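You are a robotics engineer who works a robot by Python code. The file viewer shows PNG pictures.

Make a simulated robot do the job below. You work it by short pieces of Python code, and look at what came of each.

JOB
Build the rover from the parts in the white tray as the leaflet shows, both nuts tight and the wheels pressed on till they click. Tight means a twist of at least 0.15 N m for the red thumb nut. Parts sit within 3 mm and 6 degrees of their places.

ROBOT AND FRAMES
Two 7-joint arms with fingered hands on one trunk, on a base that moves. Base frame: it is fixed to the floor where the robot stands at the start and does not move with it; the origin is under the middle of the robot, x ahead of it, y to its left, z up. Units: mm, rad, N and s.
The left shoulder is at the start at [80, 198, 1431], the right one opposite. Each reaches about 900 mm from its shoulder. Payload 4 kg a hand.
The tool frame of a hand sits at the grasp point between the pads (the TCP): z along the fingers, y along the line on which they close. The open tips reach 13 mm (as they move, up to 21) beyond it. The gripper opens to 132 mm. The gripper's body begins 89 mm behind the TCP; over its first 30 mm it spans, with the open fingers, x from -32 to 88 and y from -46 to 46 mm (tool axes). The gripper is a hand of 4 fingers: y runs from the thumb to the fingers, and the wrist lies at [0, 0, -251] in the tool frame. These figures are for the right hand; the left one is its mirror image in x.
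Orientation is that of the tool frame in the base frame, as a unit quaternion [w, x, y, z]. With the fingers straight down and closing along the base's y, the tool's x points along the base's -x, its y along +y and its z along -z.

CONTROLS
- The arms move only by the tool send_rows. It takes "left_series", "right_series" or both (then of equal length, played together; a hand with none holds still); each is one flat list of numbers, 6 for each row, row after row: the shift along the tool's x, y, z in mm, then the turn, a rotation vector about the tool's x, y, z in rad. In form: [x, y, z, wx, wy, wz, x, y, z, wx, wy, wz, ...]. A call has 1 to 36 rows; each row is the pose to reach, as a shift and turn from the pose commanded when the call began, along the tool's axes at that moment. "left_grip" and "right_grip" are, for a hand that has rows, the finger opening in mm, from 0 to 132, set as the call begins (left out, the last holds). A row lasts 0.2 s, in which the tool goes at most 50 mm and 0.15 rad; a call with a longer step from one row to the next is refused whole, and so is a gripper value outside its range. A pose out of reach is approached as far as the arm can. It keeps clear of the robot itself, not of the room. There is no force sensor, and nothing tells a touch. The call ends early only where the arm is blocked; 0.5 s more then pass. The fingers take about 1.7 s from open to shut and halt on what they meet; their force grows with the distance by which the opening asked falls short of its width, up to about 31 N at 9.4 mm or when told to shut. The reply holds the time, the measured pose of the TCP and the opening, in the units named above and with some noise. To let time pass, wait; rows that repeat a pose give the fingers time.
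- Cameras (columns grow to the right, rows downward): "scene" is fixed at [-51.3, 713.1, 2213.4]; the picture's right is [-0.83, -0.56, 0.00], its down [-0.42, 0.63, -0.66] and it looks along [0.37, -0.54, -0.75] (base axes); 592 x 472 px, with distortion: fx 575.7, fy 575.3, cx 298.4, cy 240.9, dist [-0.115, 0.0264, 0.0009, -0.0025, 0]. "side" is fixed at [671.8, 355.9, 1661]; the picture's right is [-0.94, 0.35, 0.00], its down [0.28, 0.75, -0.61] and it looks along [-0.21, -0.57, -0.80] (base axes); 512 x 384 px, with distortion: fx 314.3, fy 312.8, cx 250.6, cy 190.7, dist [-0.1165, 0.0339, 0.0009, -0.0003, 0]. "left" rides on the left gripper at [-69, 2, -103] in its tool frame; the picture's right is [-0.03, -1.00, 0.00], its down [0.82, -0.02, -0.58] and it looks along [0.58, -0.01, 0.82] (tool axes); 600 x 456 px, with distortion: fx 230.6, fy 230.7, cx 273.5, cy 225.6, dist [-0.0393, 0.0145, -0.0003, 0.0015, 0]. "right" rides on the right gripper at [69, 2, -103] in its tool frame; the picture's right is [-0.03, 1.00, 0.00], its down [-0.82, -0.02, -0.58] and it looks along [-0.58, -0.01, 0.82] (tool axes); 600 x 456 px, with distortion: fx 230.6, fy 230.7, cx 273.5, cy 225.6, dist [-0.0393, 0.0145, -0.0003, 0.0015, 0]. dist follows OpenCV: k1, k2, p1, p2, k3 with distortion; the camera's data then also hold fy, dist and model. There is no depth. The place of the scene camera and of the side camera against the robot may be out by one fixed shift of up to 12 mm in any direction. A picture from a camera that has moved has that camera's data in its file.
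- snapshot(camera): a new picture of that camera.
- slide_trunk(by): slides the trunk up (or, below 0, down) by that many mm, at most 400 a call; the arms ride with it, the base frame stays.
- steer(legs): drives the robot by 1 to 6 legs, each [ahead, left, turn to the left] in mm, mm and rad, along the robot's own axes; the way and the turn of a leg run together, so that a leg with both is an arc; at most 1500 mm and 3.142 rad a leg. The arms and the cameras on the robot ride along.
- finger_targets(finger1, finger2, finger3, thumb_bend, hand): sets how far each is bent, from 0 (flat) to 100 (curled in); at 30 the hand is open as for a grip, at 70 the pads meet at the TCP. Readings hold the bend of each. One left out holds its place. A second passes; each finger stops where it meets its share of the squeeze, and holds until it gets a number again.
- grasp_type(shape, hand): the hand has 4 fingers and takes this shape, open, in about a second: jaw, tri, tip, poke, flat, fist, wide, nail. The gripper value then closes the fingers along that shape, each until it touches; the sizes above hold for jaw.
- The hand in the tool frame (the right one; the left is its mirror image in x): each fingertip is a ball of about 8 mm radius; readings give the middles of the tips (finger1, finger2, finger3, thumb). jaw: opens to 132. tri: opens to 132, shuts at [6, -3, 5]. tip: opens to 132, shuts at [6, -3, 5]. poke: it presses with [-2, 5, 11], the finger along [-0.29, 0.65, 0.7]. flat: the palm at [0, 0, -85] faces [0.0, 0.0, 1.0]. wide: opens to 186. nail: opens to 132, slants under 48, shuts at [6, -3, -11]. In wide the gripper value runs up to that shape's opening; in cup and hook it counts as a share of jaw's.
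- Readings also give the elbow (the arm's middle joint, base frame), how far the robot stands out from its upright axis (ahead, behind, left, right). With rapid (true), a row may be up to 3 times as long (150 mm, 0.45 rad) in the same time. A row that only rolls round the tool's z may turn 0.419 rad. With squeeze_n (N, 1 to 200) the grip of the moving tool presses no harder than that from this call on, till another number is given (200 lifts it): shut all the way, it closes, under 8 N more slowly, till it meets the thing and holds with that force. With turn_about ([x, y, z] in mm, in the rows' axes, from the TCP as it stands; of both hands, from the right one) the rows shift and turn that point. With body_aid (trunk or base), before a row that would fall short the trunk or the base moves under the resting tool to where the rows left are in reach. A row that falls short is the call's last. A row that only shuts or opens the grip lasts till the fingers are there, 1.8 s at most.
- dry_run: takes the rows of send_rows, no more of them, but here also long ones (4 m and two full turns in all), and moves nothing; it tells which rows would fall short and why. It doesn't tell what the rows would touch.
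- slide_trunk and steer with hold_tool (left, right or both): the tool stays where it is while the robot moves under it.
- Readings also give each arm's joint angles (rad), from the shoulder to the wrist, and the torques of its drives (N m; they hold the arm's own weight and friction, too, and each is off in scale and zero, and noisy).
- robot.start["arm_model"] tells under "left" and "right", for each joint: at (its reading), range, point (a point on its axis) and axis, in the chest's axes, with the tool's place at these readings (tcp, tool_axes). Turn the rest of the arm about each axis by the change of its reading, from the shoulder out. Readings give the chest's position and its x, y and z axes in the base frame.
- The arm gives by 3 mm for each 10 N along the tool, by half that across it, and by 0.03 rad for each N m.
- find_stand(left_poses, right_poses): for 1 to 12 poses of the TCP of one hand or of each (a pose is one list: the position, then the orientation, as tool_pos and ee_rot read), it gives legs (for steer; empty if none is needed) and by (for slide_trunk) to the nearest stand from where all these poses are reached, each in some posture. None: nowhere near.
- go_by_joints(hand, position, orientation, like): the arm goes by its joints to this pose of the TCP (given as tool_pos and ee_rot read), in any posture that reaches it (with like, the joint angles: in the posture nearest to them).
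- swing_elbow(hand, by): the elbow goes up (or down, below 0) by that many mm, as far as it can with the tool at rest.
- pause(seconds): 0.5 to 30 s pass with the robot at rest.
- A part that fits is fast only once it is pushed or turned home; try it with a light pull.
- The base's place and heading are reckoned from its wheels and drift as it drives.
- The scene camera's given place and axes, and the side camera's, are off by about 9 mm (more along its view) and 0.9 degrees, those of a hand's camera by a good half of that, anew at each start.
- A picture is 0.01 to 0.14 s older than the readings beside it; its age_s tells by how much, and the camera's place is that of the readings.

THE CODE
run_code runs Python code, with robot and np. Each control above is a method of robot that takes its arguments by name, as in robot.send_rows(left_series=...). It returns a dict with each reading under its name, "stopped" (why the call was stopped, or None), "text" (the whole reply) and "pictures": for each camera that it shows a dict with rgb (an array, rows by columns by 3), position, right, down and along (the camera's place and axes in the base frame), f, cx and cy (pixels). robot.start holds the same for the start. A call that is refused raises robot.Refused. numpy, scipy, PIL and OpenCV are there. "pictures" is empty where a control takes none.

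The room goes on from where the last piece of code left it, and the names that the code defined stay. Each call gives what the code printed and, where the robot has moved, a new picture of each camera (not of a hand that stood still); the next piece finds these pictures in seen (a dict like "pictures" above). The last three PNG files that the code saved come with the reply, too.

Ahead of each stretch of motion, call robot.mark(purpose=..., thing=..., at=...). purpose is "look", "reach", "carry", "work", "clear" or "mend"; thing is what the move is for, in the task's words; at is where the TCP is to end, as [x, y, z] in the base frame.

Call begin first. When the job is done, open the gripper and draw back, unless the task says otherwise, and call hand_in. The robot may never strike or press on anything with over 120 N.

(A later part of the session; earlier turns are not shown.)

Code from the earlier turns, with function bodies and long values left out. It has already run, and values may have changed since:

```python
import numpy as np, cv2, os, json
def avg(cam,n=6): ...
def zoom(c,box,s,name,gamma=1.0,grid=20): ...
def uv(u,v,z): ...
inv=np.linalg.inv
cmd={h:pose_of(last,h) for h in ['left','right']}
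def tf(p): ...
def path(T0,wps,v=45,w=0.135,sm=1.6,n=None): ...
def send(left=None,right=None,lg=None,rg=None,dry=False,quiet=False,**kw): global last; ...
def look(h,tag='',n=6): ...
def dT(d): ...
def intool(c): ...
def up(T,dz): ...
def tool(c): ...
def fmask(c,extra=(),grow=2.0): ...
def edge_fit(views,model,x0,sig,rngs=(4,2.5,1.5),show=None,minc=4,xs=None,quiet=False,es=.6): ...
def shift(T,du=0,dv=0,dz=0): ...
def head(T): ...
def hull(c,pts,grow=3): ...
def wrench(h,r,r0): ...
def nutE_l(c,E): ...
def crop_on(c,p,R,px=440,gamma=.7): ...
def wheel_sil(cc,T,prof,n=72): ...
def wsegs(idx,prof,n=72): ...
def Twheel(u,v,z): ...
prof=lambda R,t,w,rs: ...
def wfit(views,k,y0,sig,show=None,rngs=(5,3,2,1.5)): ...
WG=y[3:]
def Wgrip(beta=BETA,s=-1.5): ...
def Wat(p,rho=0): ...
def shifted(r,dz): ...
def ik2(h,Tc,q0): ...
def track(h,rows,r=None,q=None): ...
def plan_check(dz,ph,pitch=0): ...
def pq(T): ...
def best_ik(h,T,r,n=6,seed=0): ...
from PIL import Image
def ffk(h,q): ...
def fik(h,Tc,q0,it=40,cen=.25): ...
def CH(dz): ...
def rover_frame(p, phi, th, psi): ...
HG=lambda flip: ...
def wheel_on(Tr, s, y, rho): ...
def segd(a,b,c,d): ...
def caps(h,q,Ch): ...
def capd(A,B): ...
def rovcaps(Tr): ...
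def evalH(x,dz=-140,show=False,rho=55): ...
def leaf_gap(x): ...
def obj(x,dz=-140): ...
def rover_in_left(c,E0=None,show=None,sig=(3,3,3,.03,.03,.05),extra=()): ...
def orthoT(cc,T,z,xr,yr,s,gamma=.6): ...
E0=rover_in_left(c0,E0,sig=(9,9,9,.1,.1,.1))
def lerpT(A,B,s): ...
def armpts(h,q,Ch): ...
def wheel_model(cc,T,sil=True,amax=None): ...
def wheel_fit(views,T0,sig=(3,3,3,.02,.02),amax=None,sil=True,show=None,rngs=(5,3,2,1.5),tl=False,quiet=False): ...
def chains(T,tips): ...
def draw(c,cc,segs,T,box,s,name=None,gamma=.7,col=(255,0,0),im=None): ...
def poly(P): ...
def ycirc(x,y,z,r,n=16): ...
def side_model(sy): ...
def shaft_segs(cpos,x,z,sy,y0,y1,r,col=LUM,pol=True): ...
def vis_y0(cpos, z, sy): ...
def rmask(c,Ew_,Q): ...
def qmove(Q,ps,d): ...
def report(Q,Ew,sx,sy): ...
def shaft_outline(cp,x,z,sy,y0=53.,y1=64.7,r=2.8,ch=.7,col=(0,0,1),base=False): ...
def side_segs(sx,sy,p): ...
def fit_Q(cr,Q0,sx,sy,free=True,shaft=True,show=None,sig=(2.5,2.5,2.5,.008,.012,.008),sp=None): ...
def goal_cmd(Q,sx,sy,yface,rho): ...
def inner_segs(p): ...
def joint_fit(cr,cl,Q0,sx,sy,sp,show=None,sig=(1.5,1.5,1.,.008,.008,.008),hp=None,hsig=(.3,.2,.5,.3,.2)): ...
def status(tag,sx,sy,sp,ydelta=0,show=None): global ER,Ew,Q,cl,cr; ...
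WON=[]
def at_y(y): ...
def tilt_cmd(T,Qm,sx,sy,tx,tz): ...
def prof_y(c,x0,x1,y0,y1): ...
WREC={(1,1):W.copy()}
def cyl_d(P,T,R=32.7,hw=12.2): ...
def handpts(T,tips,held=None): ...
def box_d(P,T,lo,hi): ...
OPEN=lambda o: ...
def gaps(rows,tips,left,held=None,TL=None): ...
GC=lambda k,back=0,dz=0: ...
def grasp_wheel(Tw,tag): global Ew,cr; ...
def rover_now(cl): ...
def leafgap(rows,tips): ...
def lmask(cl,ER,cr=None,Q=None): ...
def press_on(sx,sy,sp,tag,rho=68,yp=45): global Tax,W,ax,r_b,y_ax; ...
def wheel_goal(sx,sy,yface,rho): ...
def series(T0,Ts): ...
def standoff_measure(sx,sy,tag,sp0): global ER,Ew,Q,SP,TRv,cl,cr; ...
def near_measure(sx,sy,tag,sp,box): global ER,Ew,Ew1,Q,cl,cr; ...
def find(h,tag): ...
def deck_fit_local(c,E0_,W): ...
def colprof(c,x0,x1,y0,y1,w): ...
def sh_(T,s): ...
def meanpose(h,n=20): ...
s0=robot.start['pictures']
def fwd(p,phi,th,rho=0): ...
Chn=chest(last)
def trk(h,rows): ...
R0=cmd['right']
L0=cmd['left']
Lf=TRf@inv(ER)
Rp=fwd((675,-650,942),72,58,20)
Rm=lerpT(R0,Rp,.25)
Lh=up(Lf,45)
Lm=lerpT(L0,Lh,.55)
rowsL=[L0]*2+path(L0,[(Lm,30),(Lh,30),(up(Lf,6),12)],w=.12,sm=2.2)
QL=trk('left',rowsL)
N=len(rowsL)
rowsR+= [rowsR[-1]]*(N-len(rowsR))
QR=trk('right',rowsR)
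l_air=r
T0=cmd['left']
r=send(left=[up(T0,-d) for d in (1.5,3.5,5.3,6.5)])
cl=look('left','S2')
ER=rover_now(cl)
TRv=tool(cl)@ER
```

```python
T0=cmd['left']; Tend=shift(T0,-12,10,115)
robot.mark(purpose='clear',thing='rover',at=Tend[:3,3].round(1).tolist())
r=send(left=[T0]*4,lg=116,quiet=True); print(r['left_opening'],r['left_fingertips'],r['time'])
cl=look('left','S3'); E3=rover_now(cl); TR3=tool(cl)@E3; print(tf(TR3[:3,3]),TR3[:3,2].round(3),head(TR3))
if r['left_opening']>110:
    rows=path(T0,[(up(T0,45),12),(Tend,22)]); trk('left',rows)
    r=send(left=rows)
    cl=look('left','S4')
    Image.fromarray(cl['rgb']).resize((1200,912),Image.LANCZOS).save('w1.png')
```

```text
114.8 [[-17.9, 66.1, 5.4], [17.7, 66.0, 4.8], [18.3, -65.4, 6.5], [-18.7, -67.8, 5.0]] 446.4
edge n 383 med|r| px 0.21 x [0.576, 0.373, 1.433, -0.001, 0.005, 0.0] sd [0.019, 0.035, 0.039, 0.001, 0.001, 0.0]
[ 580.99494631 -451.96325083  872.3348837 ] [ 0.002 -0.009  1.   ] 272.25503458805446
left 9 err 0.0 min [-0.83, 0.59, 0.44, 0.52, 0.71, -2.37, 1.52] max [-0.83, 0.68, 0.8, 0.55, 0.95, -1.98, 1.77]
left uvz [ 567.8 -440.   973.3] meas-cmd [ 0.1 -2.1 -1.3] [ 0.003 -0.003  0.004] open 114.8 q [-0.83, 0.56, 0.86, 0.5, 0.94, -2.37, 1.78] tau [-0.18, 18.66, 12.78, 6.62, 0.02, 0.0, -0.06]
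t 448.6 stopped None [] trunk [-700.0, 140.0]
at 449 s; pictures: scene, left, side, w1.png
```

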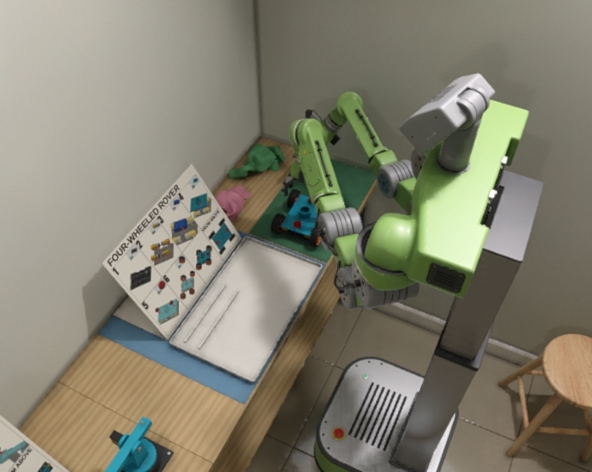

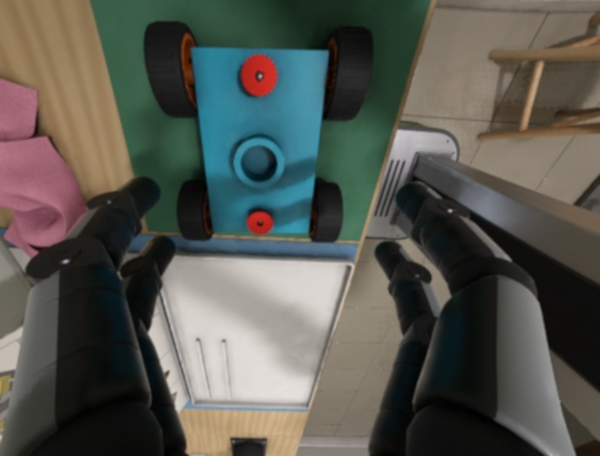

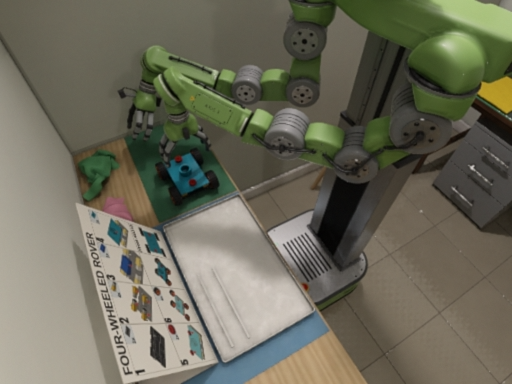

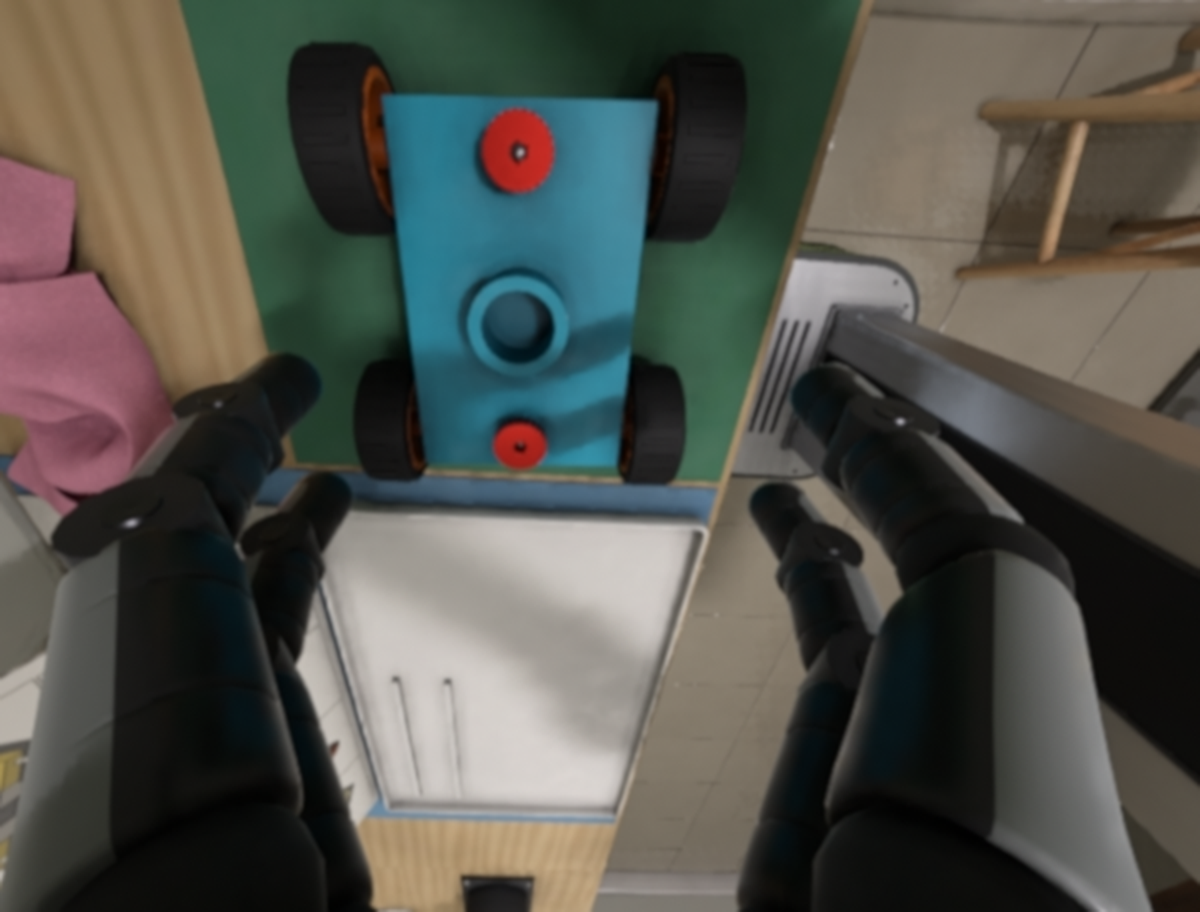

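```python
cl=look('left','S5',10); ER=inv(tool(cl))@TR3; ER=rover_now(cl); ER=rover_now(cl); TR5=tool(cl)@ER; print(tf(TR5[:3,3]),TR5[:3,2].round(3),head(TR5))
ct=intool(cl); dk=hull(ct,np.array([(x,y,z) for x in(-77.8,77.8) for y in(-50,50) for z in(0,-4.5)])@ER[:3,:3].T+ER[:3,3],2.5); m=fmask(cl,[dk]); pf=prof(*WG[:4]); im=zoom(cl,(130,0,390,260),4,None,gamma=.6)
for key,W_ in WREC.items():
    S=wsegs(wheel_sil(ct,ER@W_,pf),pf); S=[(a,b,(0,1,0),d) for a,b,_,d in S]
    y=edge_fit([(ct,m)],lambda y,j:(S,ER@W_@dT(np.r_[y,0])),np.zeros(5),(1,1,2,.03,.03),rngs=(3,2,1.5),minc=2,quiet=True); Wf=W_@dT(np.r_[y,0])
    print(key,'centre',Wf[:3,3].round(1),'tilt deg',round(np.degrees(np.arccos(abs(Wf[1,2]))),1)); draw(cl,ct,S,ER@Wf,(130,0,390,260),4,im=im)
Image.fromarray(im).save('w1.png')
ims=[]
for tg,EE in (('H0',E0),('S3',E3)):
    c=find('left',tg); ims.append(np.hstack([orthoT(intool(c),EE,14.6,(sx*60-18,sx*60+18),(-18,18),10) for sx in(1,-1)]))
Image.fromarray(np.vstack(ims)).save('w0.png')
a=s0['side']['rgb'].astype(float); b=avg('side',8)['rgb'].astype(float); a2=s0['scene']['rgb'].astype(float); b2=avg('scene',8)['rgb'].astype(float)
g=lambda x:x.mean(2)
Image.fromarray(np.hstack([np.pad(np.dstack([g(a),g(b),g(b)]),((0,88),(0,0),(0,0))),np.dstack([g(a2),g(b2),g(b2)])]).astype(np.uint8)).resize((1435,614),Image.LANCZOS).save('w2.png')
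```

```text
edge n 254 med|r| px 0.12 x [-0.544, 0.048, 0.522, 0.002, 0.004, -0.0] sd [0.053, 0.054, 0.138, 0.003, 0.002, 0.001]
edge n 255 med|r| px 0.12 x [-0.004, -0.0, -0.002, 0.0, -0.0, 0.0] sd [0.052, 0.054, 0.138, 0.003, 0.002, 0.001]
[ 581.02104025 -451.41859503  872.85947514] [-0.    -0.013  1.   ] 272.2368811312528
(1, 1) centre [ 62.1  67.1 -17.4] tilt deg 1.1
(-1, 1) centre [-62.1  67.3 -18.7] tilt deg 1.8
(1, -1) centre [ 62.1 -66.4 -17.4] tilt deg 0.7
(-1, -1) centre [-62.4 -66.9 -18.7] tilt deg 1.2
at 449 s; pictures: w1.png, w0.png, w2.png
```

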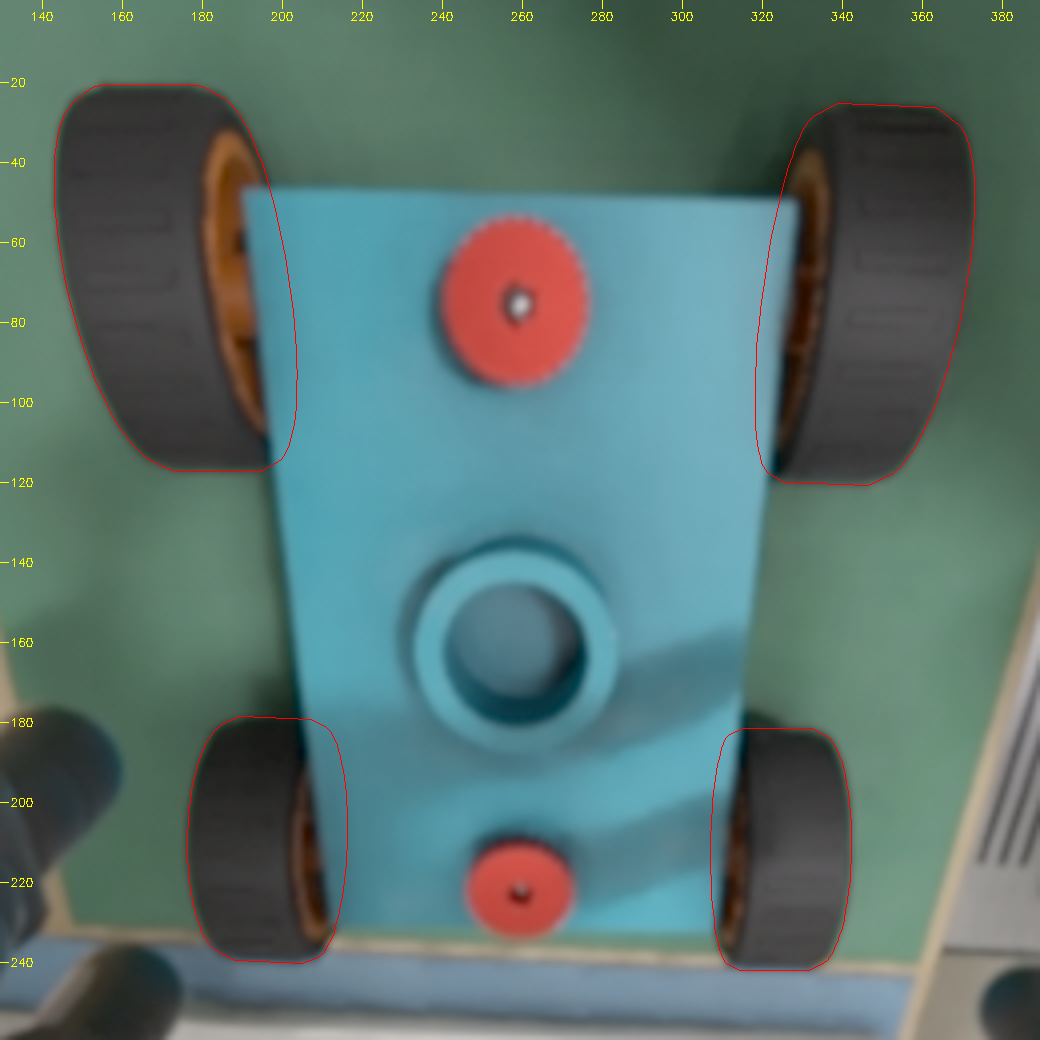

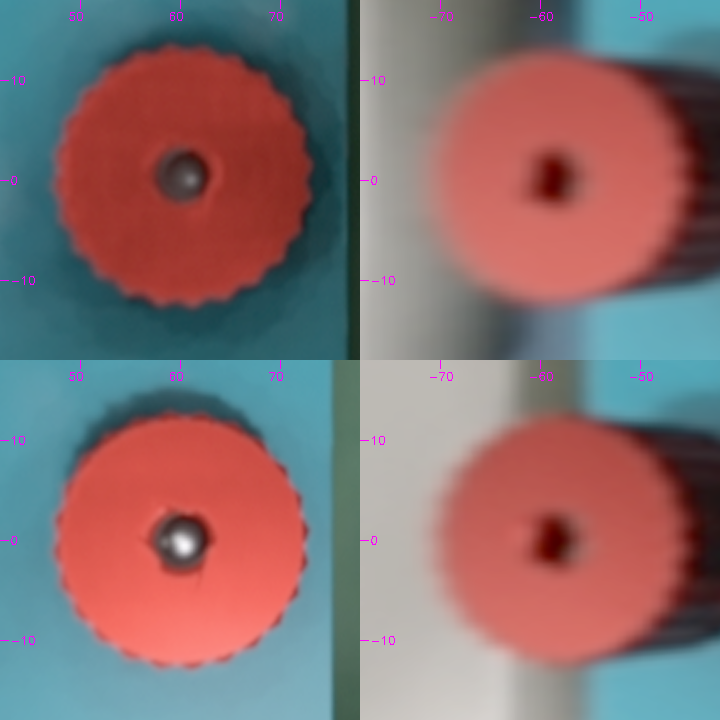

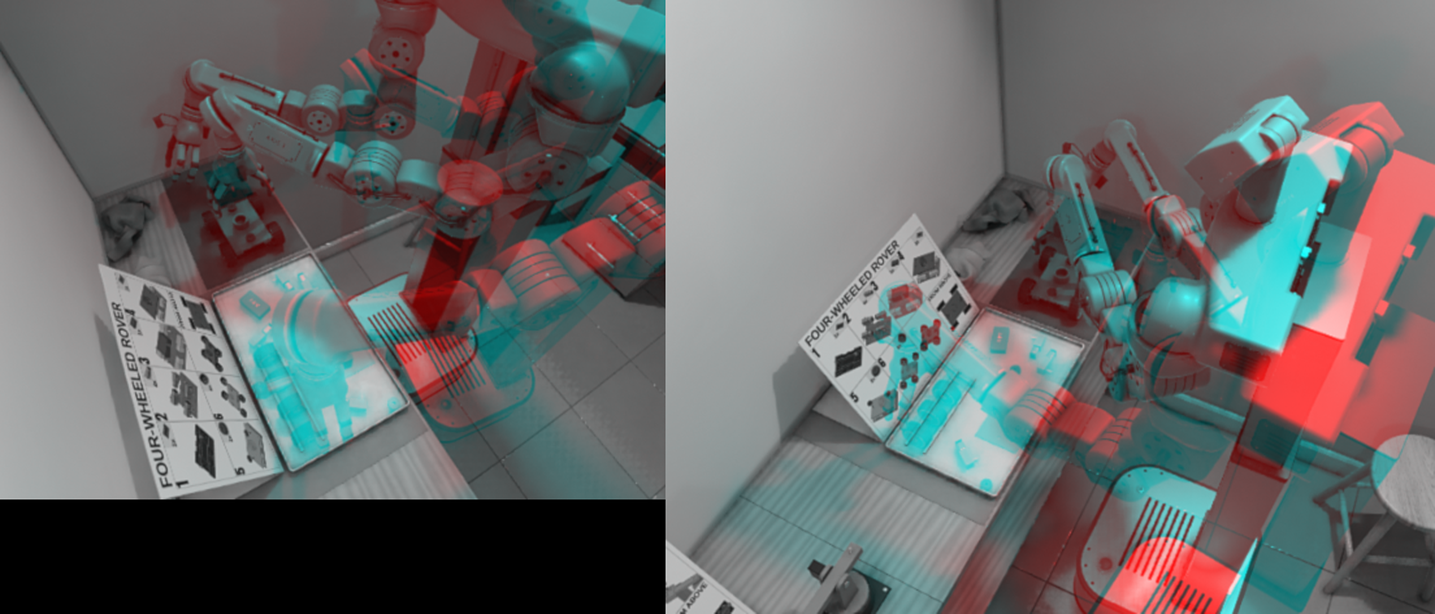

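Request:
hand_in()

```text
Handed in.
```

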